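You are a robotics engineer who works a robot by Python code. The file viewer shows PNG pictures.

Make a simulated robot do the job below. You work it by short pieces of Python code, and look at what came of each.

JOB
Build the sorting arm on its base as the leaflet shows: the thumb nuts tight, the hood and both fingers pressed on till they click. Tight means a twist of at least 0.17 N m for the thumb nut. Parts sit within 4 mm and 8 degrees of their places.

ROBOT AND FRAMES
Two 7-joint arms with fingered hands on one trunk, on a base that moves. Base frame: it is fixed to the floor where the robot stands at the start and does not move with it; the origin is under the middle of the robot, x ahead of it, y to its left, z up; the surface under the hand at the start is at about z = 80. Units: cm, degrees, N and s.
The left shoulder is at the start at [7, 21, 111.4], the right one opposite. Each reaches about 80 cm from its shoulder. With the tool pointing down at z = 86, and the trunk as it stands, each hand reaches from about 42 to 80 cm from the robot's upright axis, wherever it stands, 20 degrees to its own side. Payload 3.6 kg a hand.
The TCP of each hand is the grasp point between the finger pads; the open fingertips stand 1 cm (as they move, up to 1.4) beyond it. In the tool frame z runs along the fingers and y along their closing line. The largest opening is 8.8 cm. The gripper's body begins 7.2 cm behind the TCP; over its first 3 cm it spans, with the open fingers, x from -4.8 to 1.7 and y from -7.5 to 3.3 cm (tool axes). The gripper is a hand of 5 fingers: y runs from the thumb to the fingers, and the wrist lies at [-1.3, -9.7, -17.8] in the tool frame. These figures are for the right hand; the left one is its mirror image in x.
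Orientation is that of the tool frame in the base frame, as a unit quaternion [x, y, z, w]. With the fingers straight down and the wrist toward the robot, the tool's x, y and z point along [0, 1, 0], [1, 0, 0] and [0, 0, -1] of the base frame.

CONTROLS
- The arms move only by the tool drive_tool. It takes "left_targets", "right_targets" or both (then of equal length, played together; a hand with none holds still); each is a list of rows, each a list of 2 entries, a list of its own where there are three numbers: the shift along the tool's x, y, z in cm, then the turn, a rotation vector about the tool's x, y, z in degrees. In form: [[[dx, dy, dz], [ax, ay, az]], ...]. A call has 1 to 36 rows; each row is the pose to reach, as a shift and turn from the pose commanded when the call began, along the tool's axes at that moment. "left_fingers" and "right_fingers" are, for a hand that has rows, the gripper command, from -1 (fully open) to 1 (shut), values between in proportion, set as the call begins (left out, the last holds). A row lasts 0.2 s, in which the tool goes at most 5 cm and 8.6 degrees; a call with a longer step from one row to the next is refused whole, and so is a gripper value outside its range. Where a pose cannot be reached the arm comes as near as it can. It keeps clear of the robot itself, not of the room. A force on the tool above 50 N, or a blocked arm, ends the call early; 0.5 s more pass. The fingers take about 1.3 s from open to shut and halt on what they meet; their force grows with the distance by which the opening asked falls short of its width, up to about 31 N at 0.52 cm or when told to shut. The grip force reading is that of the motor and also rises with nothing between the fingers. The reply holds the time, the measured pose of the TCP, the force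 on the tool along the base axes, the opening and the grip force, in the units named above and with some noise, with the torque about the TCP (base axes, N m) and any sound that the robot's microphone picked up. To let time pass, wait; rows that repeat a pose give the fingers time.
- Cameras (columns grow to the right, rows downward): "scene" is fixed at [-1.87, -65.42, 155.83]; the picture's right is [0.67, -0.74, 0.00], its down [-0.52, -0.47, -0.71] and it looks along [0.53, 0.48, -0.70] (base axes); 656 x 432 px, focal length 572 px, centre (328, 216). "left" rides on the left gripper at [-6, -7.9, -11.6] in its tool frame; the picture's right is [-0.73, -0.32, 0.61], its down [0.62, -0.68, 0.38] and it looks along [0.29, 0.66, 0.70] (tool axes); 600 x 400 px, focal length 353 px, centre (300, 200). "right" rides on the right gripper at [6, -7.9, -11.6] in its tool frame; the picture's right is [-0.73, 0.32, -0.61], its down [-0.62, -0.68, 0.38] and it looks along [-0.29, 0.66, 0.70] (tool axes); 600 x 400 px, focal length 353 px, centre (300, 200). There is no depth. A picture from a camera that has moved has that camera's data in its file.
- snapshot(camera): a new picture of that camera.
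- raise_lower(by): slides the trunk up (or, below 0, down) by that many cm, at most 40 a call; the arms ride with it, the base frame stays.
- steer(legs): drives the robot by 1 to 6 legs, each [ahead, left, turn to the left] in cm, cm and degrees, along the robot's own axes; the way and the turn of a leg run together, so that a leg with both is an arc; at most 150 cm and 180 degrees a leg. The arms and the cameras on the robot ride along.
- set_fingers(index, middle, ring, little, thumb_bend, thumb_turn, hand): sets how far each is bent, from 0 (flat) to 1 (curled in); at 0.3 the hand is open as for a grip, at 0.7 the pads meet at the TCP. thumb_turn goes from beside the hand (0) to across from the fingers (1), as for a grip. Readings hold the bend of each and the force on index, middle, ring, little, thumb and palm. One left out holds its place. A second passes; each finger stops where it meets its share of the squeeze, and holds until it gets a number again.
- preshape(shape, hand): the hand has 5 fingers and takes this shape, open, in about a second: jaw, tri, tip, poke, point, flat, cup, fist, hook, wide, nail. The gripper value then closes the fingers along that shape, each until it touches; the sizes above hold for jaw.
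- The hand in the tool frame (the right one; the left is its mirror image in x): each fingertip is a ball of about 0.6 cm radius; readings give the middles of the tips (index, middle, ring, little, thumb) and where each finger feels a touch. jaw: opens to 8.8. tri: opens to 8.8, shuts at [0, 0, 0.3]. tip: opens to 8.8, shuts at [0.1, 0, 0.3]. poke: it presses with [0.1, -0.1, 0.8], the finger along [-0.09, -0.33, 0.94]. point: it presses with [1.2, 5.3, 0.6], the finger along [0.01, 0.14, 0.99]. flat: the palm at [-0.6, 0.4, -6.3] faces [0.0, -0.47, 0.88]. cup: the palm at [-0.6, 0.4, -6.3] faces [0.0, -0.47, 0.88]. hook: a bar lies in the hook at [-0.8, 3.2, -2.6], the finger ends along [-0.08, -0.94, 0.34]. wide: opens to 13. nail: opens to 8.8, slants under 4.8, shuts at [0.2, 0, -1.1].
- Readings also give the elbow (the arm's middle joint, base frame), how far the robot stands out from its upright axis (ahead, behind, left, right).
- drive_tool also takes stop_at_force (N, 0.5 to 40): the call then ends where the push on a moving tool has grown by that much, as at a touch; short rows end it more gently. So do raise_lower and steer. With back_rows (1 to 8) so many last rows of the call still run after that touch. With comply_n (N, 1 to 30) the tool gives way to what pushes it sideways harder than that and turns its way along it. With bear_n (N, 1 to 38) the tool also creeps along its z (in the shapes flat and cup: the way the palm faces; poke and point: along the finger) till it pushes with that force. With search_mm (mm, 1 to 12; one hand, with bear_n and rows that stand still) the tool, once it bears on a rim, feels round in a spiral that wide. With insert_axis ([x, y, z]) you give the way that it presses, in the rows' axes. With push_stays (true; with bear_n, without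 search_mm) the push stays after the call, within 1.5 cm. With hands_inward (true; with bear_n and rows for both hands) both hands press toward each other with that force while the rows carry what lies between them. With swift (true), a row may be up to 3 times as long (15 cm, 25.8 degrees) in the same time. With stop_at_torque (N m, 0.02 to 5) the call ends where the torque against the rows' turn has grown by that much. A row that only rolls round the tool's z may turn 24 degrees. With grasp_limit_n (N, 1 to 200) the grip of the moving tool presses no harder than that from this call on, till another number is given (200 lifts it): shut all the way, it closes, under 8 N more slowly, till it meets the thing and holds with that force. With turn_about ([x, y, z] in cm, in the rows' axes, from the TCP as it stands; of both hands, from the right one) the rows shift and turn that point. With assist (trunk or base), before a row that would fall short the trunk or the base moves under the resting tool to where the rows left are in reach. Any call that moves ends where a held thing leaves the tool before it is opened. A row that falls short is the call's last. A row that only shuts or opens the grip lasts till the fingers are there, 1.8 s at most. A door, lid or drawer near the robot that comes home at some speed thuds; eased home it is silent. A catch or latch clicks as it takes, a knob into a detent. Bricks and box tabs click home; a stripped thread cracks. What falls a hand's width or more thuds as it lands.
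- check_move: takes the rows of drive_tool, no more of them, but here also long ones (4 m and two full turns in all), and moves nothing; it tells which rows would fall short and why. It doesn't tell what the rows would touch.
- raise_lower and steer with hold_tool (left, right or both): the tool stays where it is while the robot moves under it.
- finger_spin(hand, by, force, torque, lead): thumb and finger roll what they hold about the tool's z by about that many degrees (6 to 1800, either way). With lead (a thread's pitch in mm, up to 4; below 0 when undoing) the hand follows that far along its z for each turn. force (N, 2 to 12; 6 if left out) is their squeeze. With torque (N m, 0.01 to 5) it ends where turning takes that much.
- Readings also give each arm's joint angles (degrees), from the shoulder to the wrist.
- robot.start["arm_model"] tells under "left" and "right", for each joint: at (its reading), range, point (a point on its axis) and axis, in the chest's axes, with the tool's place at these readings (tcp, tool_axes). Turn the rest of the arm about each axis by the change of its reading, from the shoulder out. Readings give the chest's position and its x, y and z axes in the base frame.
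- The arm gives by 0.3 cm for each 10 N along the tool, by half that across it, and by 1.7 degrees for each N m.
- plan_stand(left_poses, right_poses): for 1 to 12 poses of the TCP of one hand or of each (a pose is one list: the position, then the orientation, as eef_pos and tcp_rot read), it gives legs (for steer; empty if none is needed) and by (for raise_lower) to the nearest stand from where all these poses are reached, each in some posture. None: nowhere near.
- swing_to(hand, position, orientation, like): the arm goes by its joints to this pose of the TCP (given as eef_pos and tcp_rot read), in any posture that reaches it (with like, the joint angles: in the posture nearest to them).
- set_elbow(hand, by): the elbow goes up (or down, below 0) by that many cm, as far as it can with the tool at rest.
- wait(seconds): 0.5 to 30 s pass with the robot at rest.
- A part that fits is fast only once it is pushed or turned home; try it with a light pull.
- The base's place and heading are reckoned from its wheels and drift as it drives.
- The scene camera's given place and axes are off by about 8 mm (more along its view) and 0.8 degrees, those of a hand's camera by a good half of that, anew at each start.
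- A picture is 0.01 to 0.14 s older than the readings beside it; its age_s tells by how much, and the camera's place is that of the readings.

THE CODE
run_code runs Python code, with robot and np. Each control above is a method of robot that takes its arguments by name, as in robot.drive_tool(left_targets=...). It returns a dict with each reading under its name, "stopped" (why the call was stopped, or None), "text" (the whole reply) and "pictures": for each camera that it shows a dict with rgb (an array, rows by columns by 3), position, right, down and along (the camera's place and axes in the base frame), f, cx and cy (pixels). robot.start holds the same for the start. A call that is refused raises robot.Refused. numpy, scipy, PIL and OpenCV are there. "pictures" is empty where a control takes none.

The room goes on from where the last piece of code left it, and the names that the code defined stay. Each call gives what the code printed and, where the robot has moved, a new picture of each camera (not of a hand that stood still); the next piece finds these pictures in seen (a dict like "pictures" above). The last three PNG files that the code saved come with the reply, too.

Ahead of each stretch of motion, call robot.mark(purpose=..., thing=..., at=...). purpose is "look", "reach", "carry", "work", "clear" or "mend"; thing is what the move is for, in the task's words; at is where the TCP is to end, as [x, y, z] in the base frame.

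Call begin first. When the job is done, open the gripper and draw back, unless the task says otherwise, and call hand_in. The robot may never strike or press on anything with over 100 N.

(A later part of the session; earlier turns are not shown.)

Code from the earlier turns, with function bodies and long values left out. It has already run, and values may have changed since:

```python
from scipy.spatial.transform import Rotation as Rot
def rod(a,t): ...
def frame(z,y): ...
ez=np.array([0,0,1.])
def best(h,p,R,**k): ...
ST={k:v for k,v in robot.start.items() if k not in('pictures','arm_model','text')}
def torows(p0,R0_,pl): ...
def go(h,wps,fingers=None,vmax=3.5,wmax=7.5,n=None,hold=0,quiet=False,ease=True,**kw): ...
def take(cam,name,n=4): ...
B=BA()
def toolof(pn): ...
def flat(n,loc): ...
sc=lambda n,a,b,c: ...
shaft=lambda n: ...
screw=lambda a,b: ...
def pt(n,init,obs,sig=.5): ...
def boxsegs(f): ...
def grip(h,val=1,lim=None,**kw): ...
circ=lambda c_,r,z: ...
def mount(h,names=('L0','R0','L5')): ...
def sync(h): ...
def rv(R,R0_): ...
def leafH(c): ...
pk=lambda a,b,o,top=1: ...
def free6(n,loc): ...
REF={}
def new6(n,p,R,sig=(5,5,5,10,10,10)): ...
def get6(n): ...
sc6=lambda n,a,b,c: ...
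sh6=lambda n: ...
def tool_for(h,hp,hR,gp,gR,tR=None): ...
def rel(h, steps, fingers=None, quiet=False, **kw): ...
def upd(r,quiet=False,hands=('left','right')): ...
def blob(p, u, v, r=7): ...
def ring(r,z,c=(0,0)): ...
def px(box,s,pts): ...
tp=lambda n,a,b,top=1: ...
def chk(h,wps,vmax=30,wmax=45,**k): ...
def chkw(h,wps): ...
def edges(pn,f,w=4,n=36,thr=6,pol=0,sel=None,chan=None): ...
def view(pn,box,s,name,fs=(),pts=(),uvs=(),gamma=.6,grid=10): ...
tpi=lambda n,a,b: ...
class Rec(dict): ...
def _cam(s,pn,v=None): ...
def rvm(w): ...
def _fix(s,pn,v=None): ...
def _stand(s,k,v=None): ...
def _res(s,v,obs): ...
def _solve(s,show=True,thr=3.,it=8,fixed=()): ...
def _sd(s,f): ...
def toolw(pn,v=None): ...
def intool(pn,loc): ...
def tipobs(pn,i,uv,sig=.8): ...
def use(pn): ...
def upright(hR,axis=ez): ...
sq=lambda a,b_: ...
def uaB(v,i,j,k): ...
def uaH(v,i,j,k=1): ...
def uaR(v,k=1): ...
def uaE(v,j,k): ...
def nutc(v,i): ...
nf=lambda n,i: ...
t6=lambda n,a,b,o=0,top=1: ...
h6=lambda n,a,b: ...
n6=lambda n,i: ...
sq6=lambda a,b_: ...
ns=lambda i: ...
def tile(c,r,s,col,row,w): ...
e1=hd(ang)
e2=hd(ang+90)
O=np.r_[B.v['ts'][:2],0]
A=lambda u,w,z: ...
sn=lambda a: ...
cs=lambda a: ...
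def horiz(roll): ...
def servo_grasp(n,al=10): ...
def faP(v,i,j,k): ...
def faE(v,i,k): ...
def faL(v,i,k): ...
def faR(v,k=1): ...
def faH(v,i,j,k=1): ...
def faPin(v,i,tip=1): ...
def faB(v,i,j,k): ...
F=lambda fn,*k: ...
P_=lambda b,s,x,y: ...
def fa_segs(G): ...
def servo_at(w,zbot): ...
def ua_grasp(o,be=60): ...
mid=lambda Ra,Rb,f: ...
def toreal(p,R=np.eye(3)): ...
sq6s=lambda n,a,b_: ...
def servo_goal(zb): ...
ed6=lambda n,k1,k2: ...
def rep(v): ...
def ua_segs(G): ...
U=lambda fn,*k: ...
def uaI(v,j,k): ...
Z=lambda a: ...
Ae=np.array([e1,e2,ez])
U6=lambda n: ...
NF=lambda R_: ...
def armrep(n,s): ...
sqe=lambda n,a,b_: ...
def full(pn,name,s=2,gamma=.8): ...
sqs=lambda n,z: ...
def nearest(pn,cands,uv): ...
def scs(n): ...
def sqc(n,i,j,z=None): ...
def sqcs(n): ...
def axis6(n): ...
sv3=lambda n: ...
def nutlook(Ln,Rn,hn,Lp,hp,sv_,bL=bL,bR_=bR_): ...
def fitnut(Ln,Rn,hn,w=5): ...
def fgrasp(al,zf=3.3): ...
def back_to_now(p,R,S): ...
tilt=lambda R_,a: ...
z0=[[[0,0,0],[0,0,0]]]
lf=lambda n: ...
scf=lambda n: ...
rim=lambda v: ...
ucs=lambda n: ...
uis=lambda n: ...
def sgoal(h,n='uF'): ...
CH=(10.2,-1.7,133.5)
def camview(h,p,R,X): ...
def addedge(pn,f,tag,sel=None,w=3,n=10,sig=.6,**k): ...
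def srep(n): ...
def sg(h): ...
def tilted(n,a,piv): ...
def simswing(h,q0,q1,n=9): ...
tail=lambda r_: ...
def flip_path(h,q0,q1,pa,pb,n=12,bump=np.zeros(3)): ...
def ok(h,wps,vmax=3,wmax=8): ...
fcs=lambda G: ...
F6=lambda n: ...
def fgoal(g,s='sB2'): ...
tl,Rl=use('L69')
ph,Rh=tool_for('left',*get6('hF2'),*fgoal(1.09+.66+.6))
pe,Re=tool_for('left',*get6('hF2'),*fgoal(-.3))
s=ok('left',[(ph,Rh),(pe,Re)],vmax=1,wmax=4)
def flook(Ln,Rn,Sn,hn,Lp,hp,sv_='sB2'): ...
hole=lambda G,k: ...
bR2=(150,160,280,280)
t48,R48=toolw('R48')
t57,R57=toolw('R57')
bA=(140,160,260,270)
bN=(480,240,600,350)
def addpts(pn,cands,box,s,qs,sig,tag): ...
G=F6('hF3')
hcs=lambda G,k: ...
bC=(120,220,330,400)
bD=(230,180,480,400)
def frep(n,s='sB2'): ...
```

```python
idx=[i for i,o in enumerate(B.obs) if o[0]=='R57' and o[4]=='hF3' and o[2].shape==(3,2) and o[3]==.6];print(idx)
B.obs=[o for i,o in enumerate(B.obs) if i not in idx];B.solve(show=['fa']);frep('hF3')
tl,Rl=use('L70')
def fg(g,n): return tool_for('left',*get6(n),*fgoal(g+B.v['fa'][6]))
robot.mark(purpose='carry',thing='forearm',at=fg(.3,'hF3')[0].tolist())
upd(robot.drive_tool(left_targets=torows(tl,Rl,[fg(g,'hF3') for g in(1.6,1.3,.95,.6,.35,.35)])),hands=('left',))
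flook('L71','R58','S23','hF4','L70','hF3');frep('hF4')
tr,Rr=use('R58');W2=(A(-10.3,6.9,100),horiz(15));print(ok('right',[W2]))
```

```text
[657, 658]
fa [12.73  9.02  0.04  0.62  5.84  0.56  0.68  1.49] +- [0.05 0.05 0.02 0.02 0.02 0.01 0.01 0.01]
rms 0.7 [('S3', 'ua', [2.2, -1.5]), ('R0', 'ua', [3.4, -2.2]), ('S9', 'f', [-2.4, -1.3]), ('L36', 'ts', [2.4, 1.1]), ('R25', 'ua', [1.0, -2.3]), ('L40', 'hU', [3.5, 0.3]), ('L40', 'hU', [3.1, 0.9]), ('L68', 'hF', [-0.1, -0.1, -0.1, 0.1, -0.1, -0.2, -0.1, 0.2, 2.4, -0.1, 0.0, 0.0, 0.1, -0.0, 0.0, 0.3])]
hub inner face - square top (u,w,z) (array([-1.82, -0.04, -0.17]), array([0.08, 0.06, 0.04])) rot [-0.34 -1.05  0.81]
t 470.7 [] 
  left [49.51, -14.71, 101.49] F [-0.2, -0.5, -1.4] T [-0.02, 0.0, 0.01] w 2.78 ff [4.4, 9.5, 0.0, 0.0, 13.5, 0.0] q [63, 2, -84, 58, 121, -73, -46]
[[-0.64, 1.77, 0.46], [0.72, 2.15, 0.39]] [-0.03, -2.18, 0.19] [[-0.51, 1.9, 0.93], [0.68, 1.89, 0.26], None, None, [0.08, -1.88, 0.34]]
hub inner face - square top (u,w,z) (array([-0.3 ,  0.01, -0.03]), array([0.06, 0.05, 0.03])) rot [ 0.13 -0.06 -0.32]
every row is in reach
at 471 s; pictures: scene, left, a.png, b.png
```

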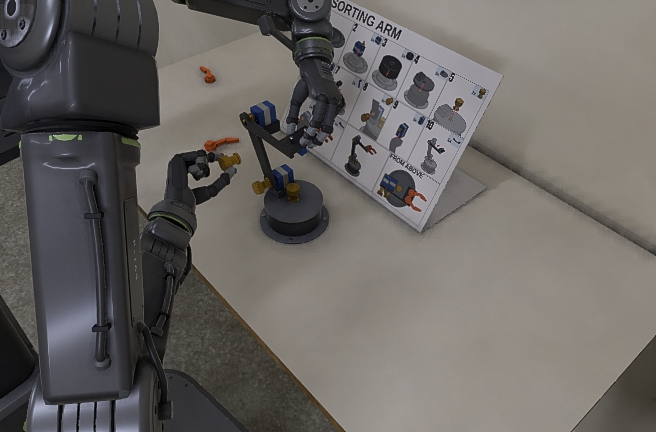

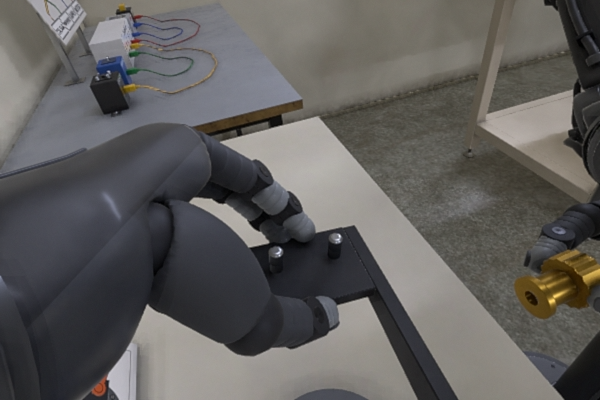

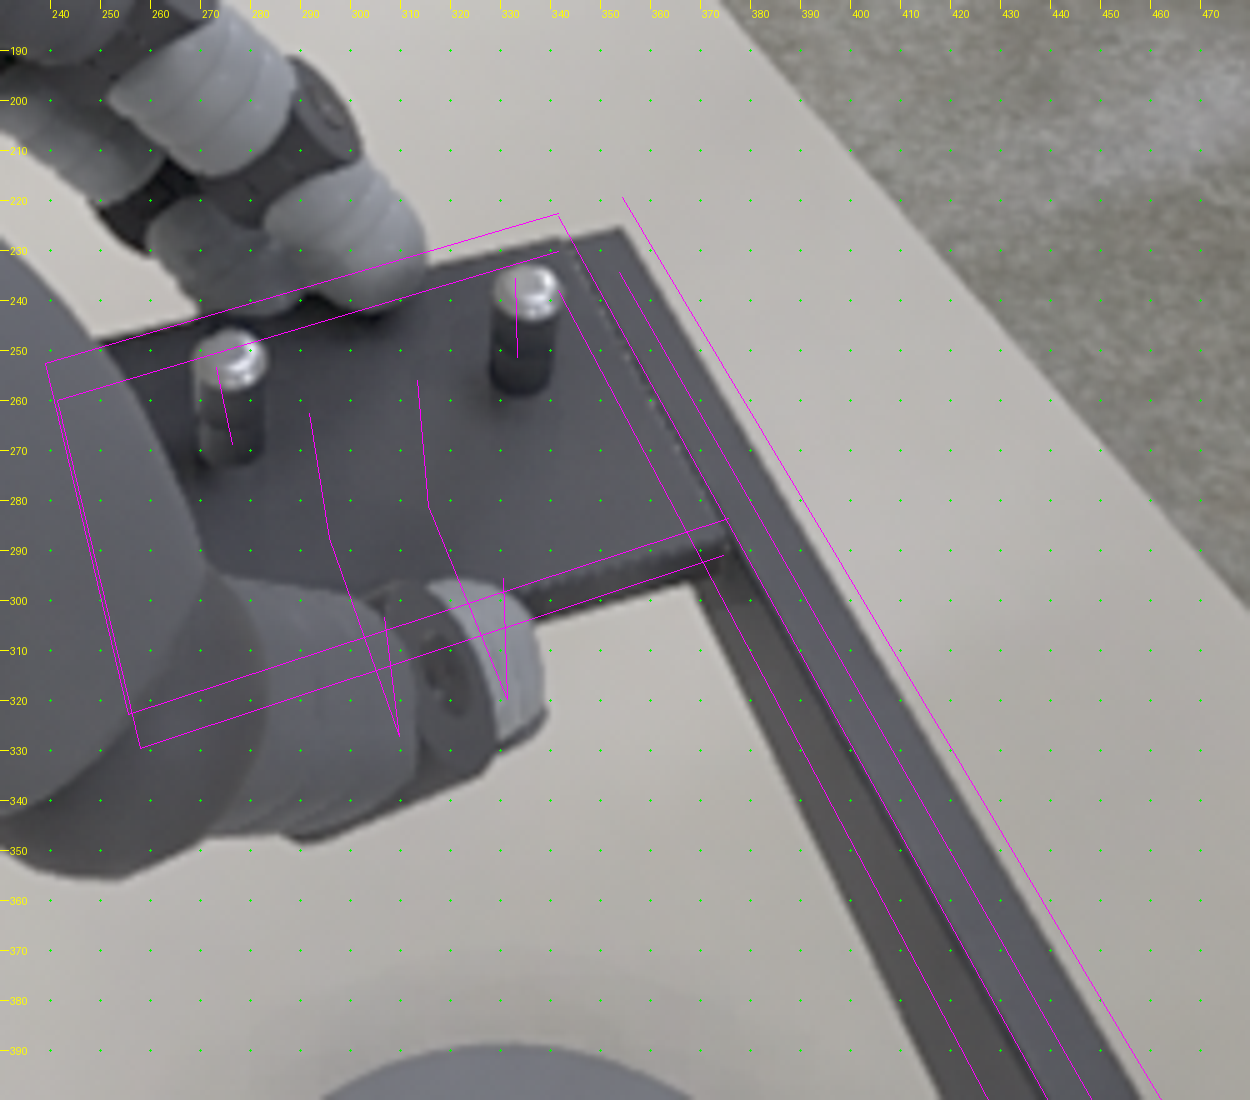

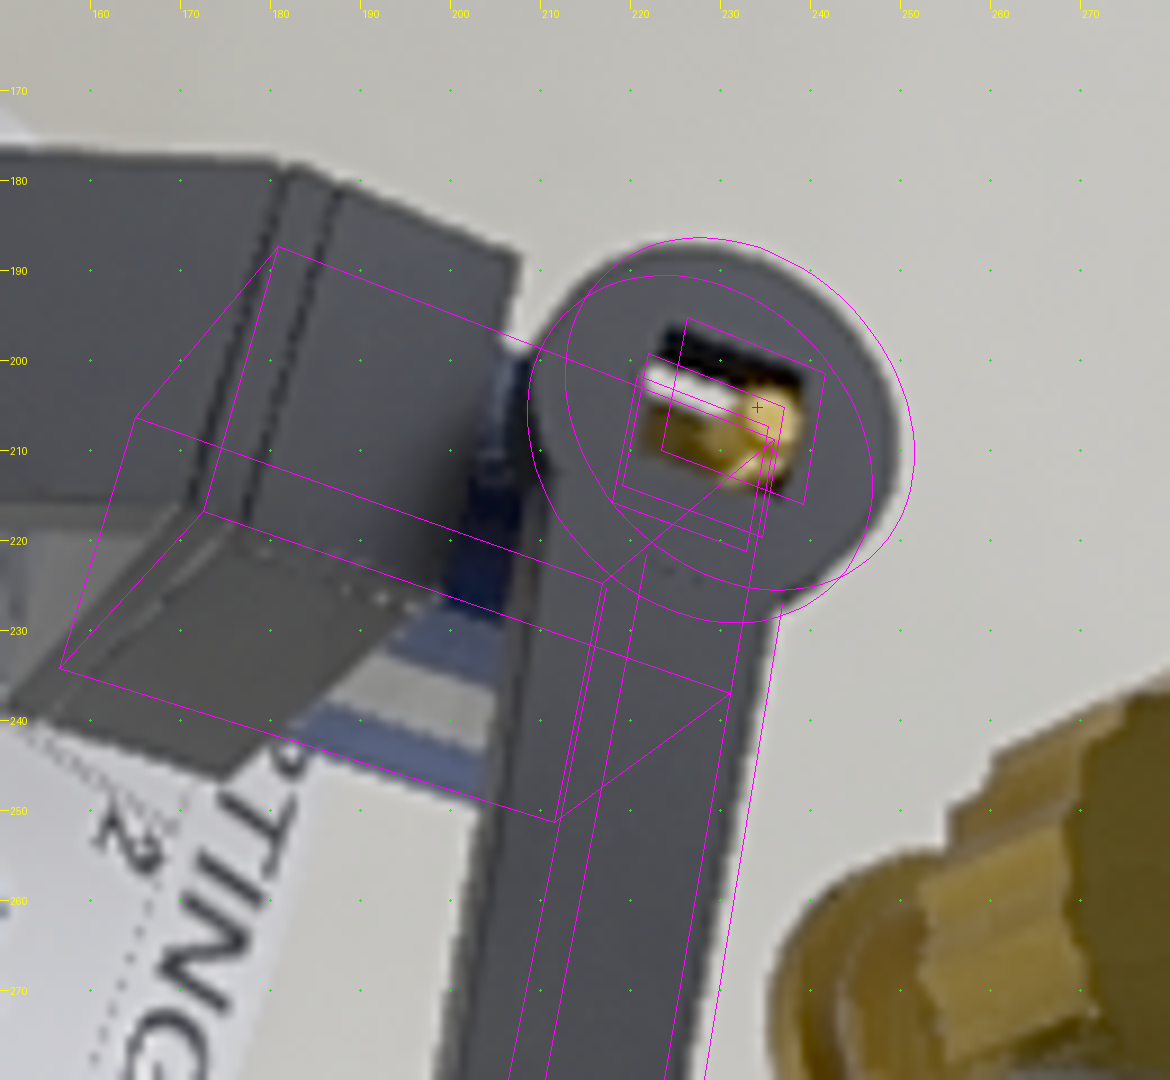

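```python
G=F6('hF4');B.pr['hF4']=(B.pr['hF4'][0],np.array([.5,.5,.5,8,8,8]))
addpts('R58',ucs('uF2'),bR2,9,[(523,256),(222,783),(295,161)],.4,'uF2')
addpts('R58',hcs(G,0),bR2,9,[(669,324),(810,378),(787,500),(641,451)],.5,'hF4')
B.add('R58',G(faR,0),px(bR2,9,[(690,244),(770,262),(850,320),(897,410),(898,490),(860,565),(531,380),(560,310)]),.5,'hF4')
B.add('R58',sh6('sB2'),P_(bR2,9,772,412),.6,'sB2')
B.add('L71',G(faPin,0),P_(bD,5,528,289),.4,'hF4');B.add('L71',G(faPin,1),P_(bD,5,232,356),.4,'hF4')
B.add('L71',G(faPin,0,0),P_(bD,5,520,371),.8,'hF4');B.add('L71',G(faPin,1,0),P_(bD,5,233,438),.8,'hF4')
B.add('L71',G(faE,1,0),P_(bD,5,623,226),.6,'hF4');B.add('L71',G(faP,0,0,1),P_(bD,5,690,580),.8,'hF4')
B.add('L71',G(faL,1,0),px(bD,5,[(745,435),(950,780),(1135,1090)]),.6,'hF4')
B.solve(show=['hF4']);frep('hF4')
t,R=toolw('L71');p_,R_=get6('hF4')
for i in (0,1,4):print('tip in F',R_.T@(t+R@ST['left_fingertips'][i]-p_),'touch',R_.T@(t+R@ST['left_touch'][i]-p_))
view('L71',bD,5,'a.png',fs=fa_segs(G))
view('R58',bR2,9,'b.png',fs=fa_segs(G)+[G(faR,0),hole(G,0)]+sv3('sB2')+[sqs('sB2',1.14)],pts=[sh6('sB2')])
tl,Rl=use('L71');print(ok('left',[fg(.35,'hF4'),fg(-.7,'hF4')],vmax=.5,wmax=3),best('left',*fg(-.7,'hF4'),chest=CH))
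```

```text
nearest 6 1.8
  nearest 5 1.7
  nearest 2 2.2
  nearest 3 2.2
  nearest 1 1.8
  nearest 0 2.0
  nearest 2 2.3
hF4 [48.13 -3.37 99.71  0.11 -6.03  0.19] +- [0.1  0.06 0.04 0.48 0.52 0.34]
rms 0.71 [('S3', 'ua', [2.2, -1.5]), ('R0', 'ua', [3.4, -2.2]), ('S9', 'f', [-2.4, -1.3]), ('L36', 'ts', [2.4, 1.1]), ('R25', 'ua', [1.0, -2.3]), ('L40', 'hU', [3.5, 0.3]), ('L40', 'hU', [3.1, 0.9]), ('L68', 'hF', [-0.2, -0.2, -0.1, 0.1, -0.1, -0.2, -0.1, 0.2, 2.4, -0.1, 0.0, 0.0, 0.1, -0.1, -0.0, 0.3]), ('L71', 'hF4', [4.8, -0.7])]
hub inner face - square top (u,w,z) (array([-0.22,  0.03, -0.18]), array([0.09, 0.06, 0.04])) rot [ 1.   -6.06  0.09]
tip in F [ 1.15 12.54  2.66] touch [ 0.73 12.71  2.45]
tip in F [ 0.33 12.96  3.73] touch [ 0.43 12.69  3.78]
tip in F [0.62 8.6  3.19] touch [0.46 8.91 3.18]
every row is in reach   7
at 471 s; pictures: scene, a.png, b.png
```

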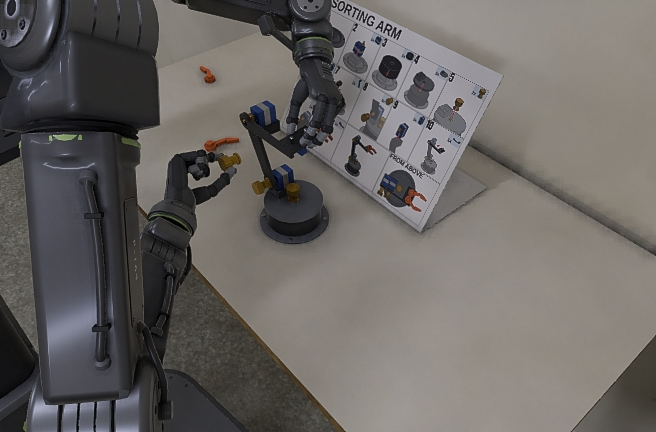

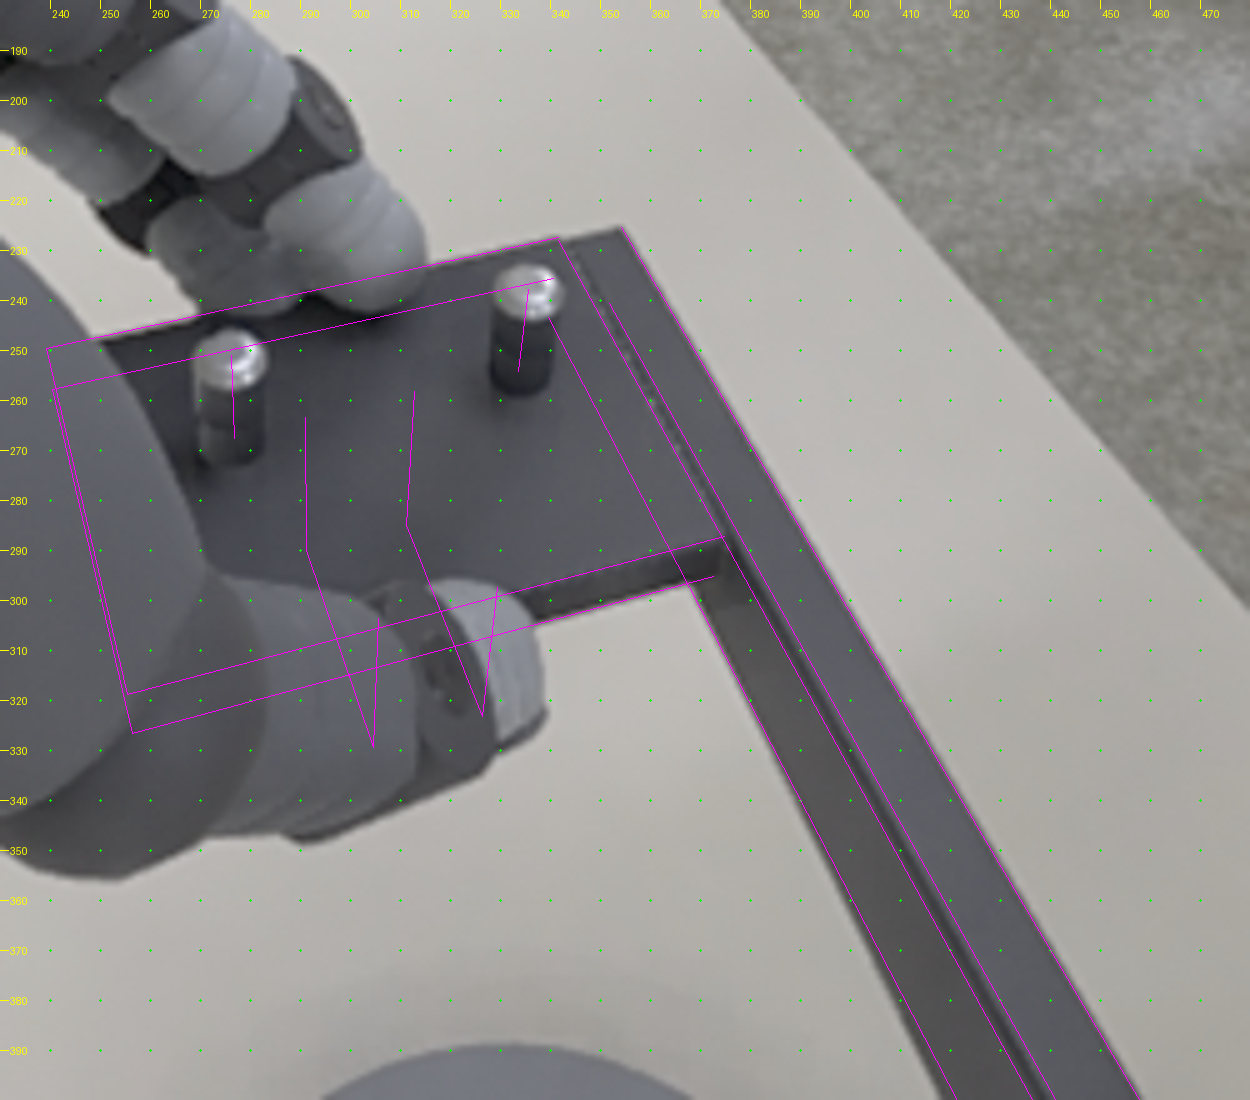

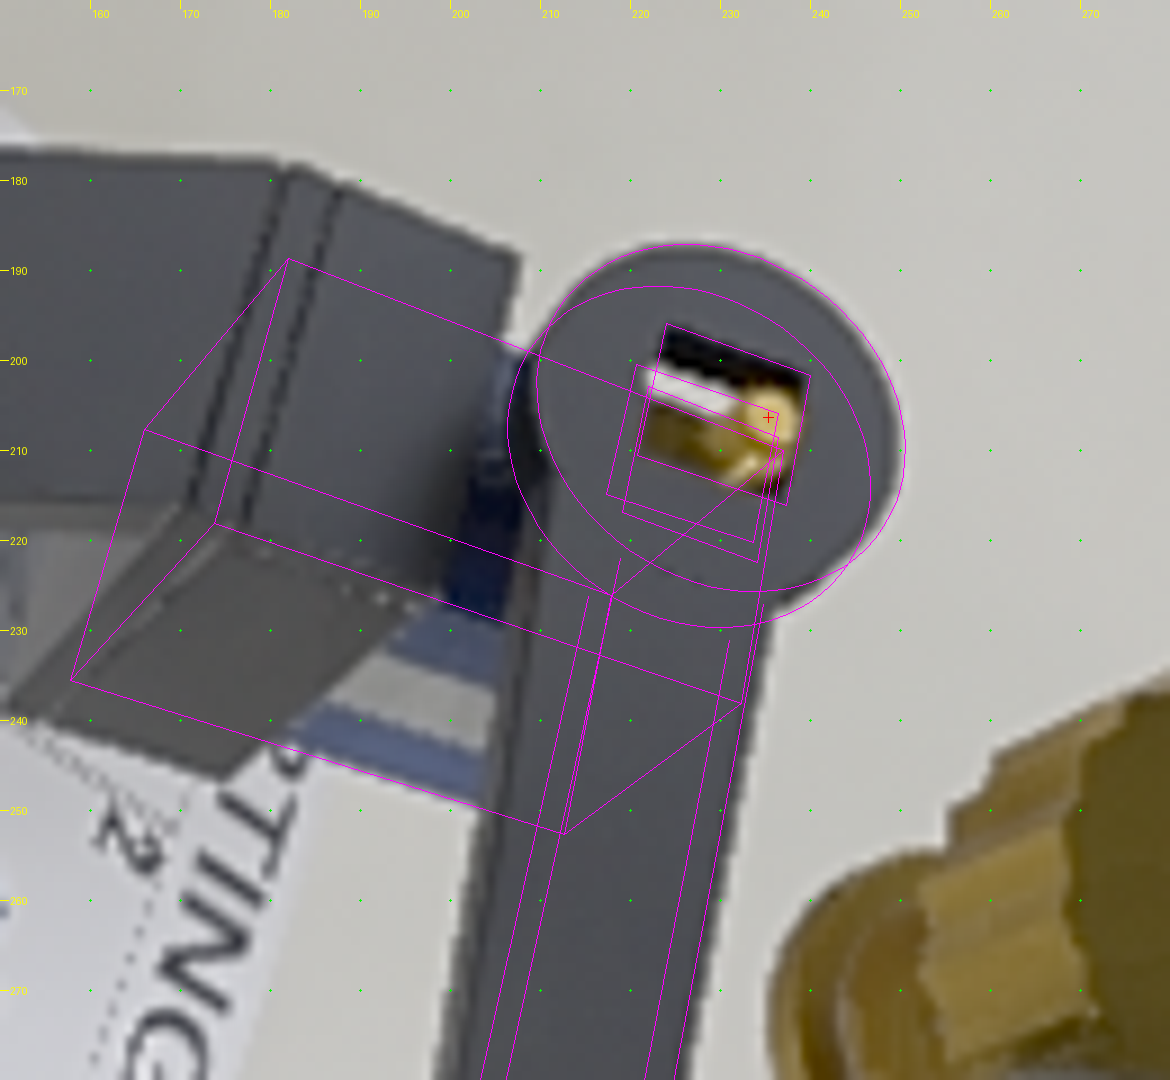

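```python
robot.mark(purpose='carry',thing='forearm',at=fg(-.68,'hF4')[0].tolist())
p1,R1=fg(.25,'hF4')
wps=[((tl+p1)/2,mid(Rl,R1,.5)),(p1,R1)]+[fg(g,'hF4') for g in(.12,-.05,-.22,-.4,-.55,-.7)]
upd(robot.drive_tool(left_targets=torows(tl,Rl,wps),stop_at_force=3),hands=('left',))
flook('L72','R59','S24','hF5','L71','hF4');frep('hF5')
view('S24',(220,85,340,175),10,'c.png',fs=fa_segs(F6('hF5'))+sv3('sB2'),pts=[sh6('sB2')])
```

```text
t 472.8 [] 
  left [50.39, -14.83, 101.55] F [-0.4, 0.0, 0.0] T [0.0, 0.01, -0.01] w 2.78 ff [4.6, 9.4, 0.0, 0.0, 13.5, 0.0] q [66, -3, -89, 45, 132, -78, -51]
[[-0.64, 1.77, 0.46], [0.68, 2.19, 0.29]] [-0.03, -2.18, 0.19] [[-0.36, 1.86, 0.87], [0.65, 1.91, 0.29], None, None, [0.08, -1.92, 0.27]]
hub inner face - square top (u,w,z) (array([0.75, 0.16, 0.04]), array([0.06, 0.05, 0.03])) rot [0.22 0.01 0.19]
at 473 s; pictures: scene, left, a.png, b.png, c.png
```

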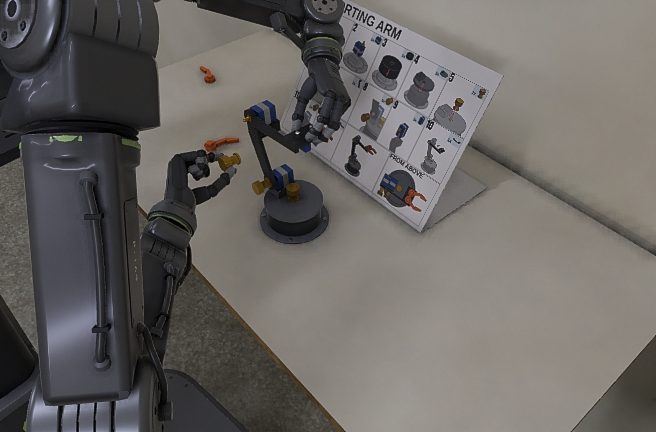

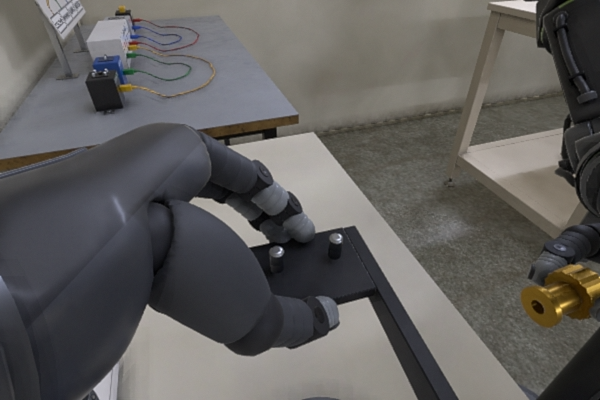

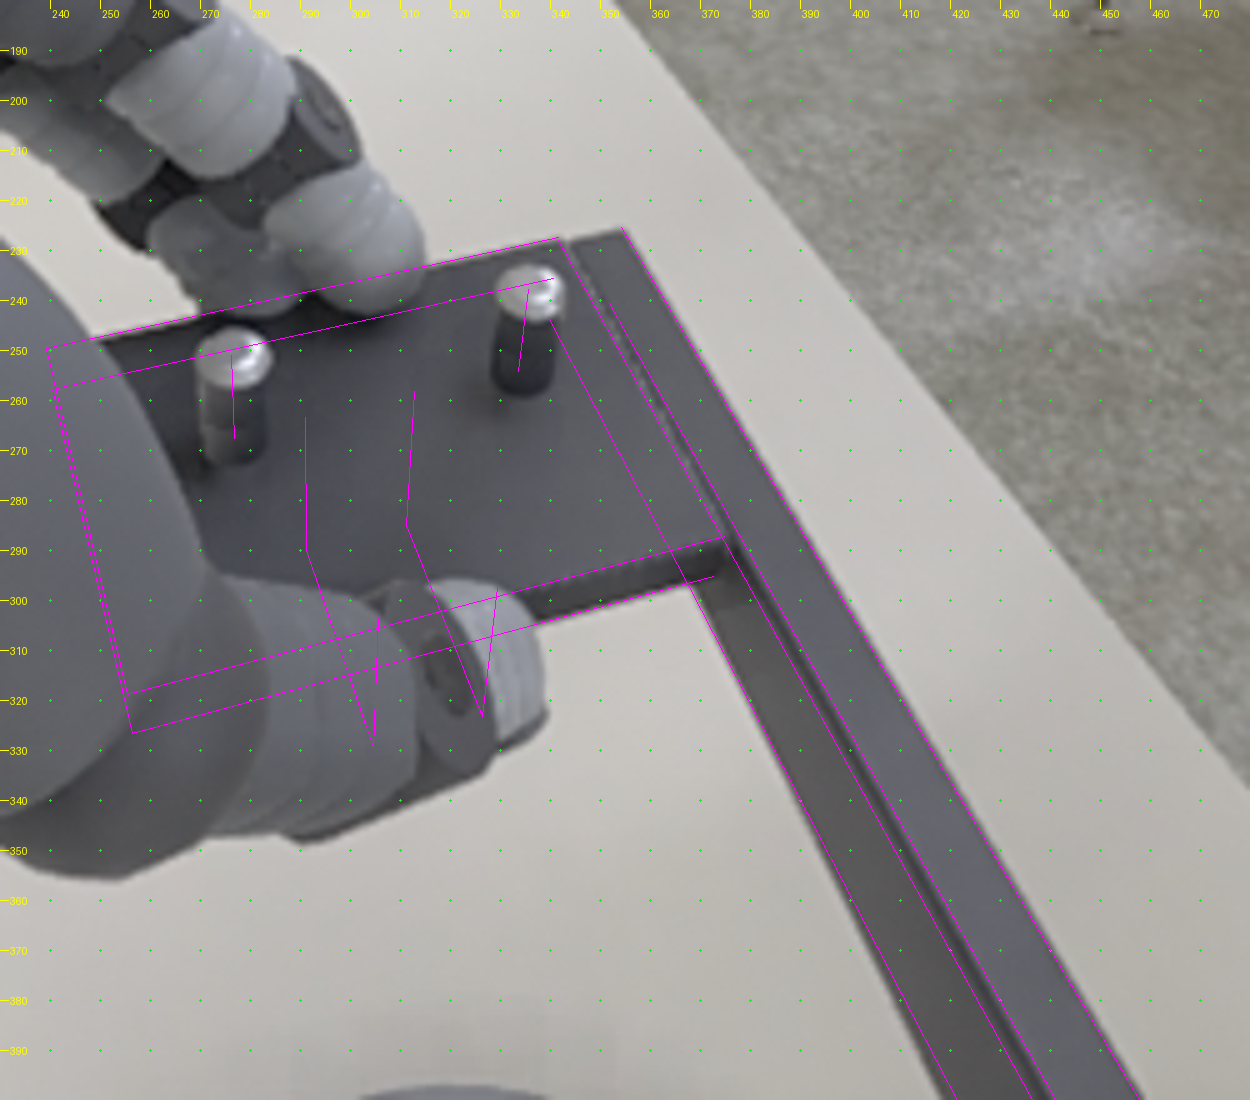

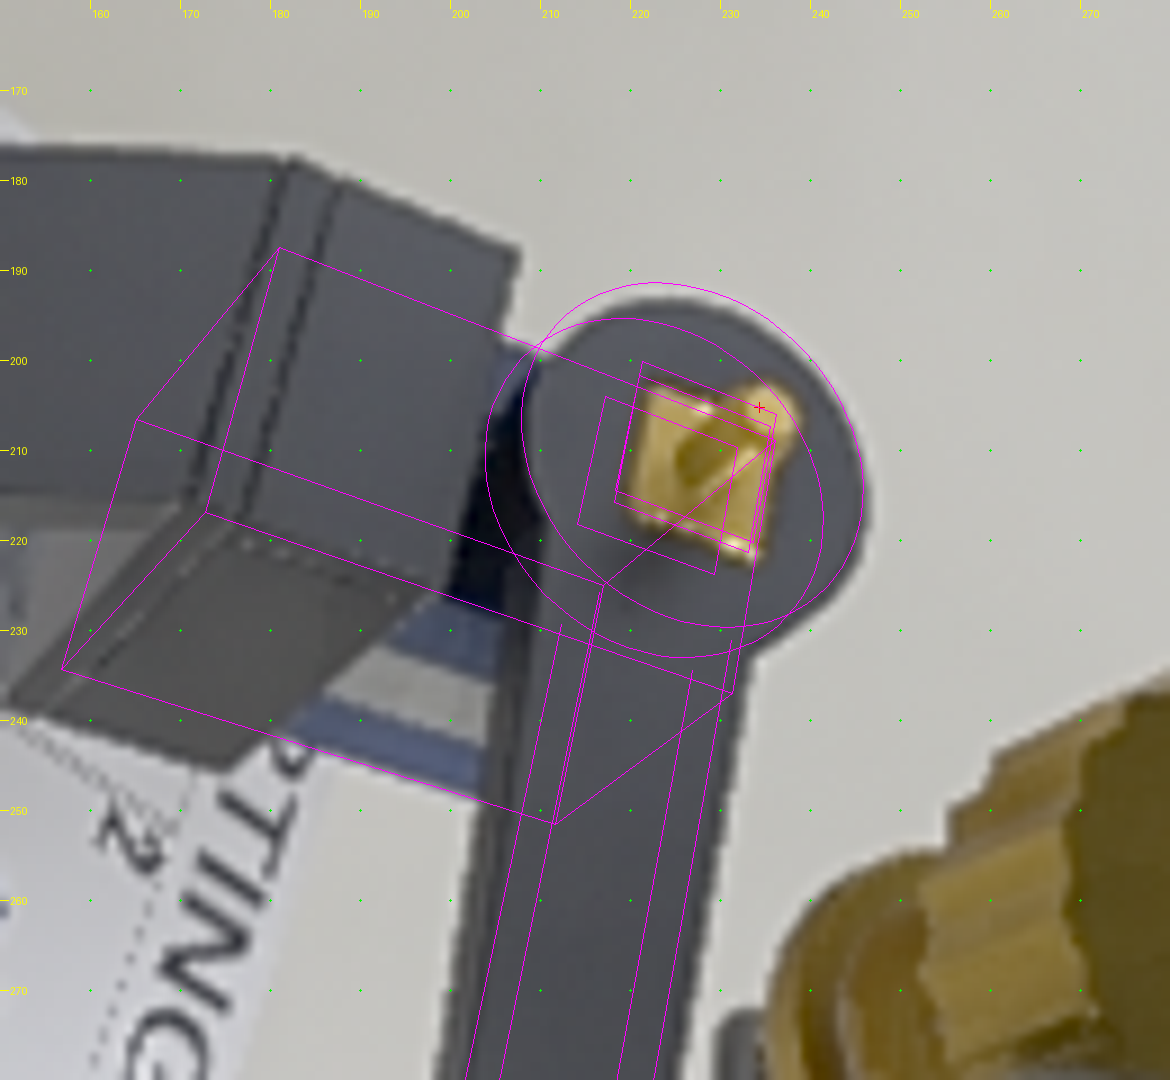

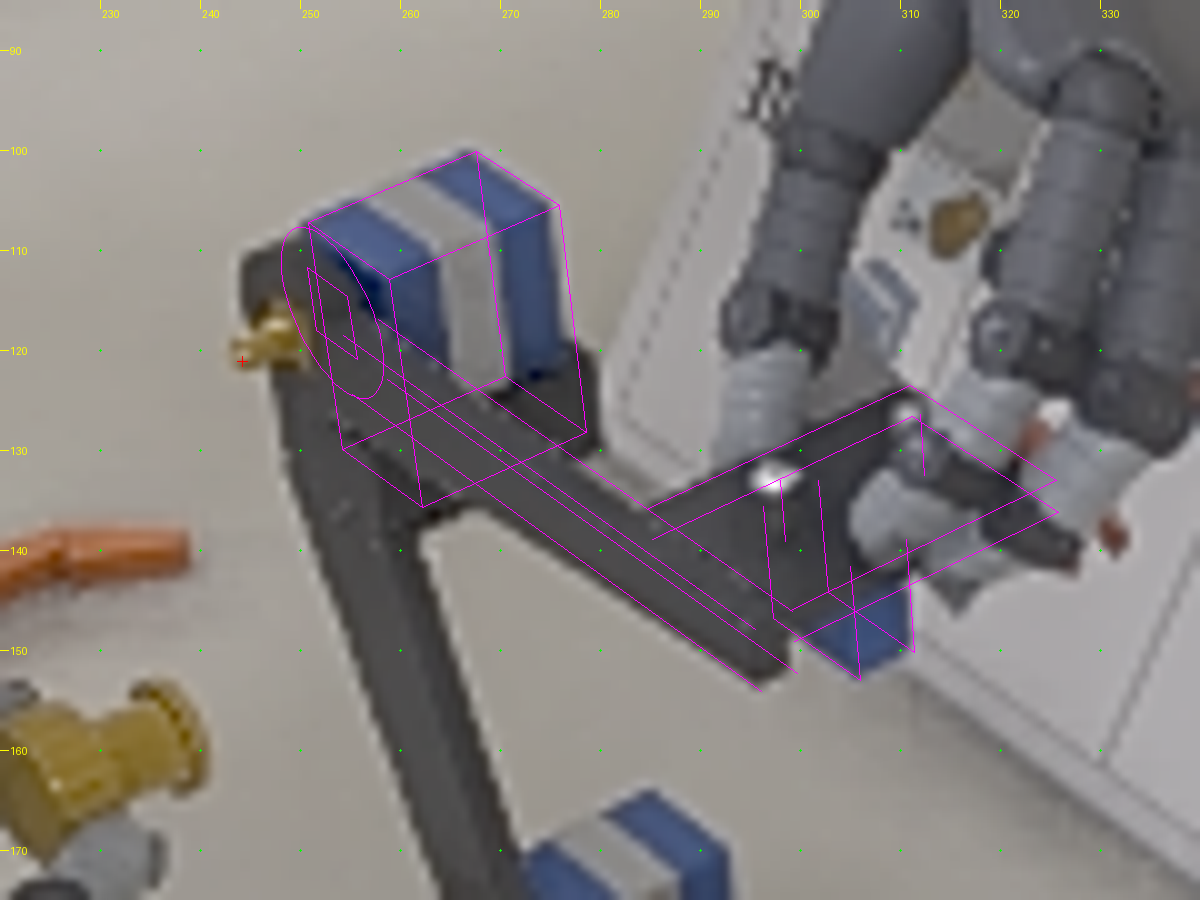

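```python
tl,Rl=use('L72');hub=sqc('sB2',0,0)(B.v)
def ease(f,a=6,dw=-.7,dz=.1):
    D=rod(e1,np.radians(a*f));return hub+f*(dw*e2+dz*ez)+D@(tl-hub),D@Rl
for a in (6,4,2): print(a,ok('left',[ease(1,a)],vmax=.4,wmax=2))
Rs=rod(e2,np.radians(10))@frame(-ez,-e2);ps=A(.25,6.1,100.75)
print(best('left',ps,Rs,chest=CH),best('left',ps,frame(-ez,-e2),chest=CH))
print(ok('left',[ease(1,4),(tl+3.5*ez+.8*e1,mid(Rl,Rs,.2)),(A(.5,1.5,105.5),mid(Rl,Rs,.7)),(ps+3.2*ez,Rs),(ps,Rs)]))
```

```text
6 every row is in reach
4 every row is in reach
2 every row is in reach
 37  39
every row is in reach
at 473 s; pictures: scene
```

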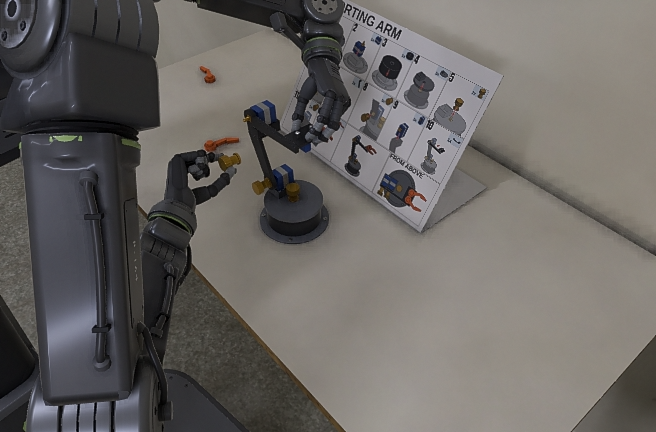

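```python
robot.mark(purpose='carry',thing='forearm',at=ease(1)[0].tolist())
upd(robot.drive_tool(left_targets=torows(tl,Rl,[ease(f) for f in(.2,.5,.8,1)]),stop_at_force=3),hands=('left',))
flook('L73','R60','S25','hF6','L71','hF4')
view('S25',(220,85,340,215),8,'c.png',fs=fa_segs(F6('hF6'))+sv3('sB2')+sv3('sA5'),pts=[sh6('sB2')])
```

```text
t 474.2 [] 
  left [50.31, -15.72, 100.71] F [-0.4, -0.1, 1.0] T [0.0, -0.01, -0.02] w 2.77 ff [4.4, 9.3, 0.0, 0.1, 13.3, 0.0] q [67, -7, -91, 41, 130, -79, -48]
[[-0.74, 1.66, 0.26], [0.66, 2.14, 0.32]] [0.0, -2.33, 0.25] [[-0.5, 1.79, 0.86], [0.72, 1.96, 0.24], None, None, [-0.02, -1.88, 0.3]]
at 474 s; pictures: scene, left, a.png, b.png, c.png
```

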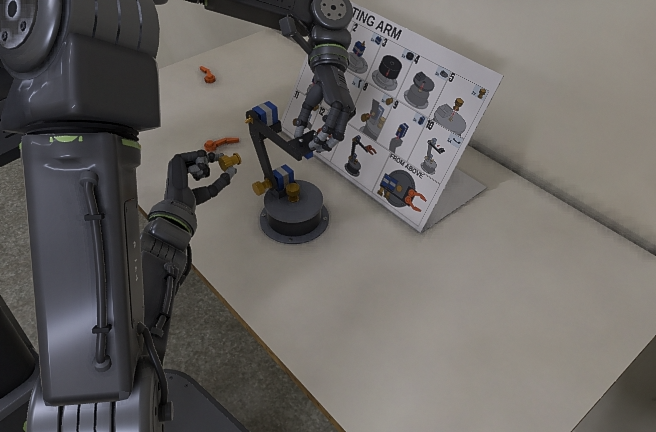

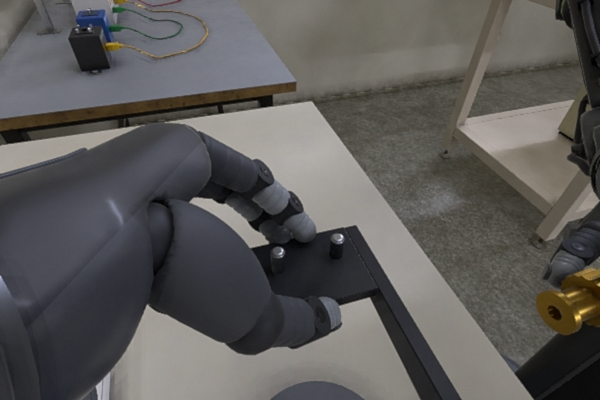

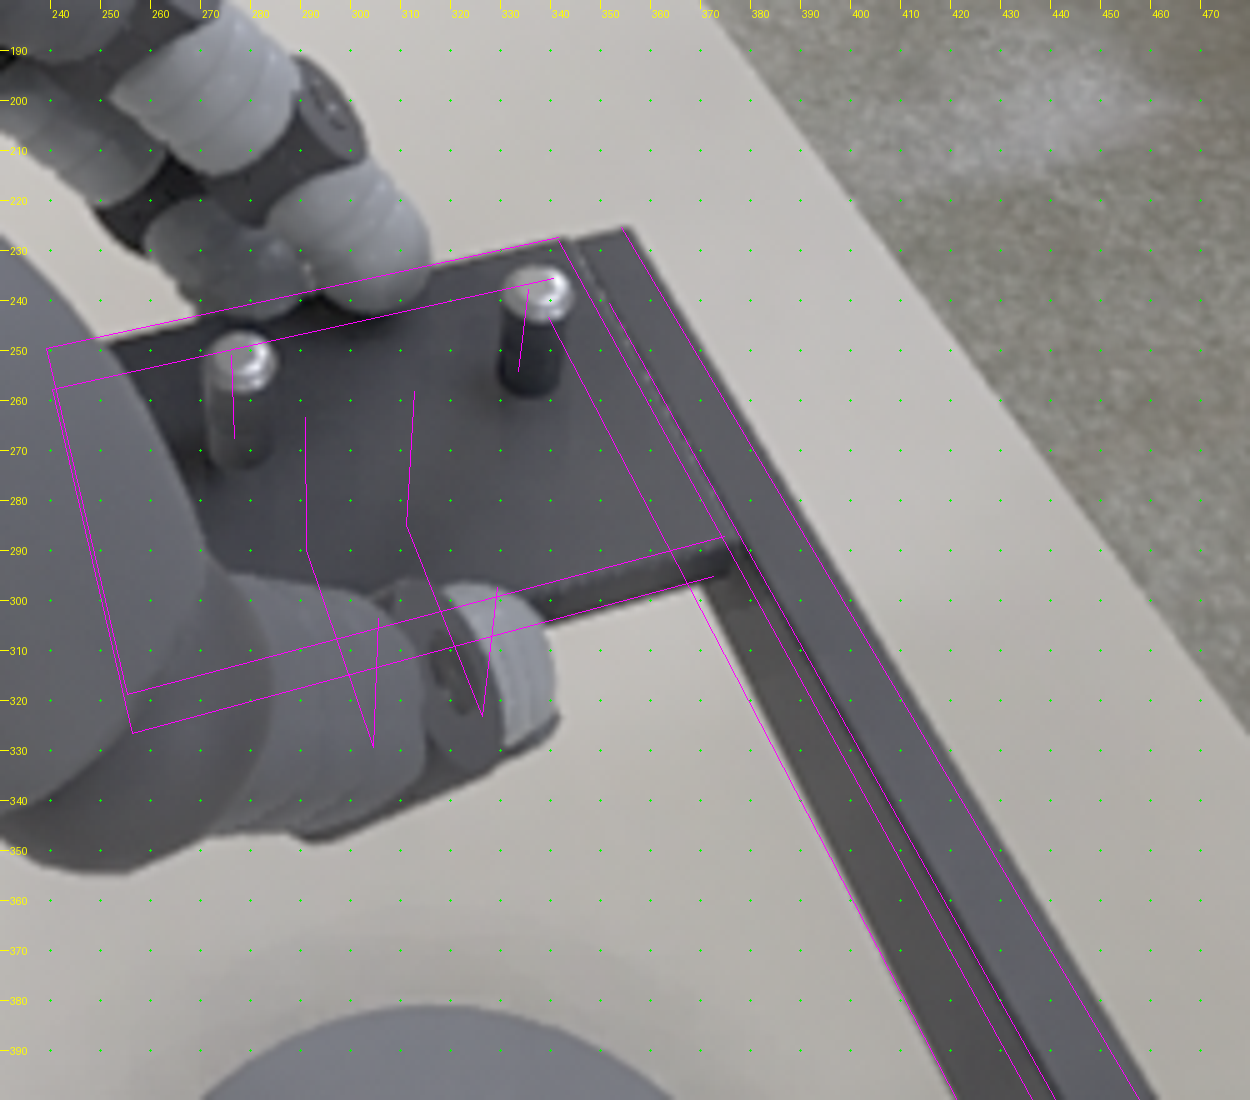

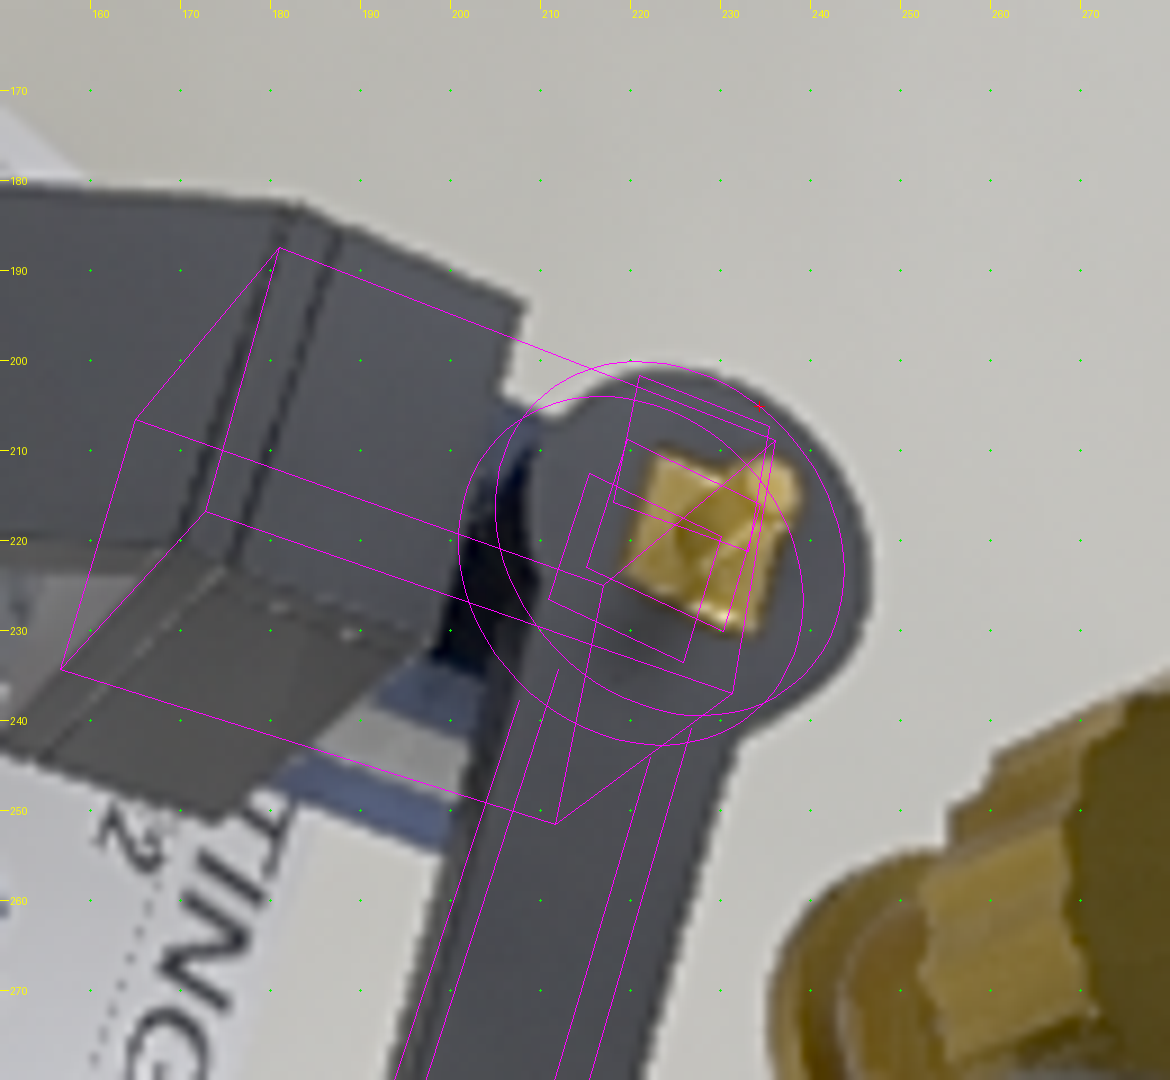

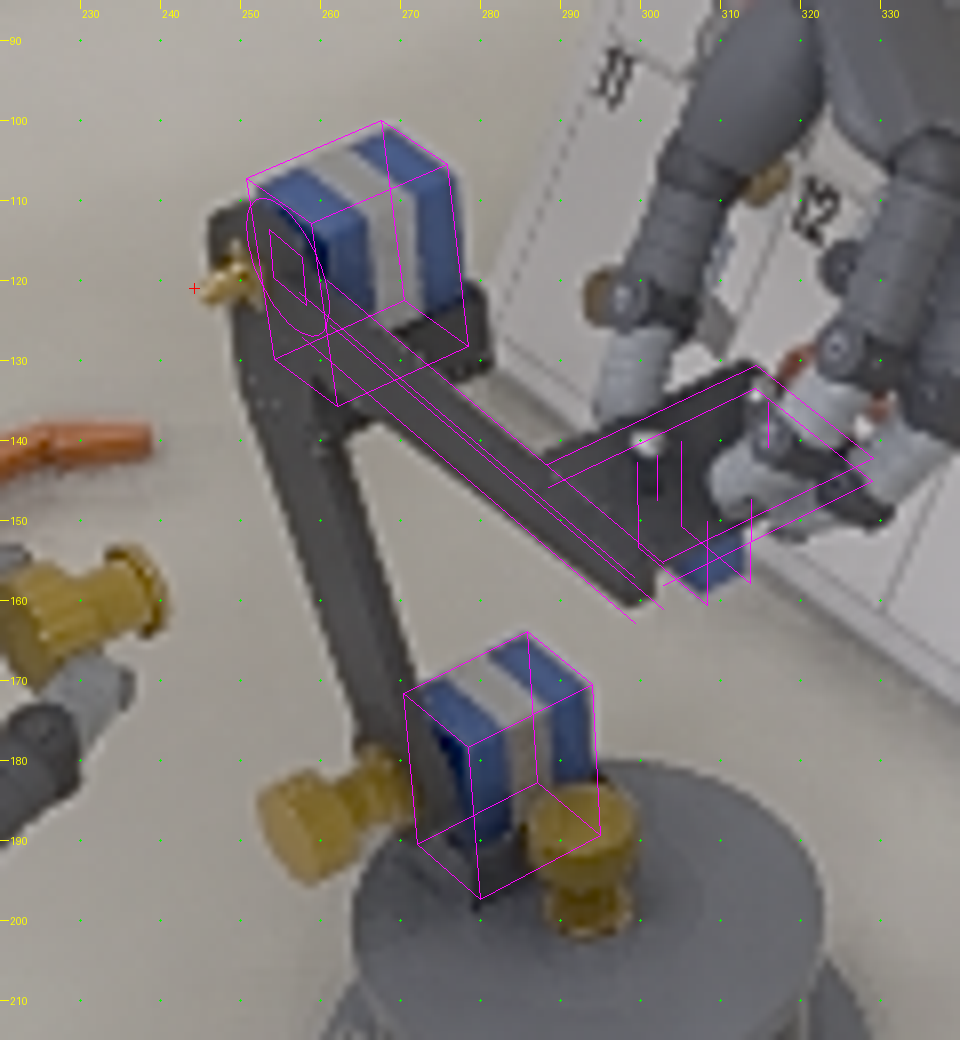

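```python
robot.mark(purpose='clear',thing='forearm',at=ST['left_eef_pos'])
upd(robot.drive_tool(left_targets=z0,left_fingers=-.35),hands=('left',))
flook('L74','R61','S26','hF7','L71','hF4')
view('S26',(220,85,340,215),8,'c.png',fs=fa_segs(F6('hF7'))+sv3('sB2')+sv3('sA5'),pts=[sh6('sB2')])
```

```text
t 476.0 [] 
  left [50.31, -15.72, 100.71] F [-0.05, -0.02, 0.08] T [0.02, 0.0, -0.01] w 6.04 ff [0.1, 0.0, 0.1, 0.1, 0.1, 0.0] q [67, -7, -91, 41, 130, -79, -48]
[[-0.7, 3.49, 0.29], [0.88, 3.51, 0.31]] [0.02, -3.64, 0.31] [[-0.5, 1.79, 0.86], [0.72, 1.96, 0.24], None, None, [-0.02, -1.88, 0.3]]
at 476 s; pictures: scene, left, a.png, b.png, c.png
```

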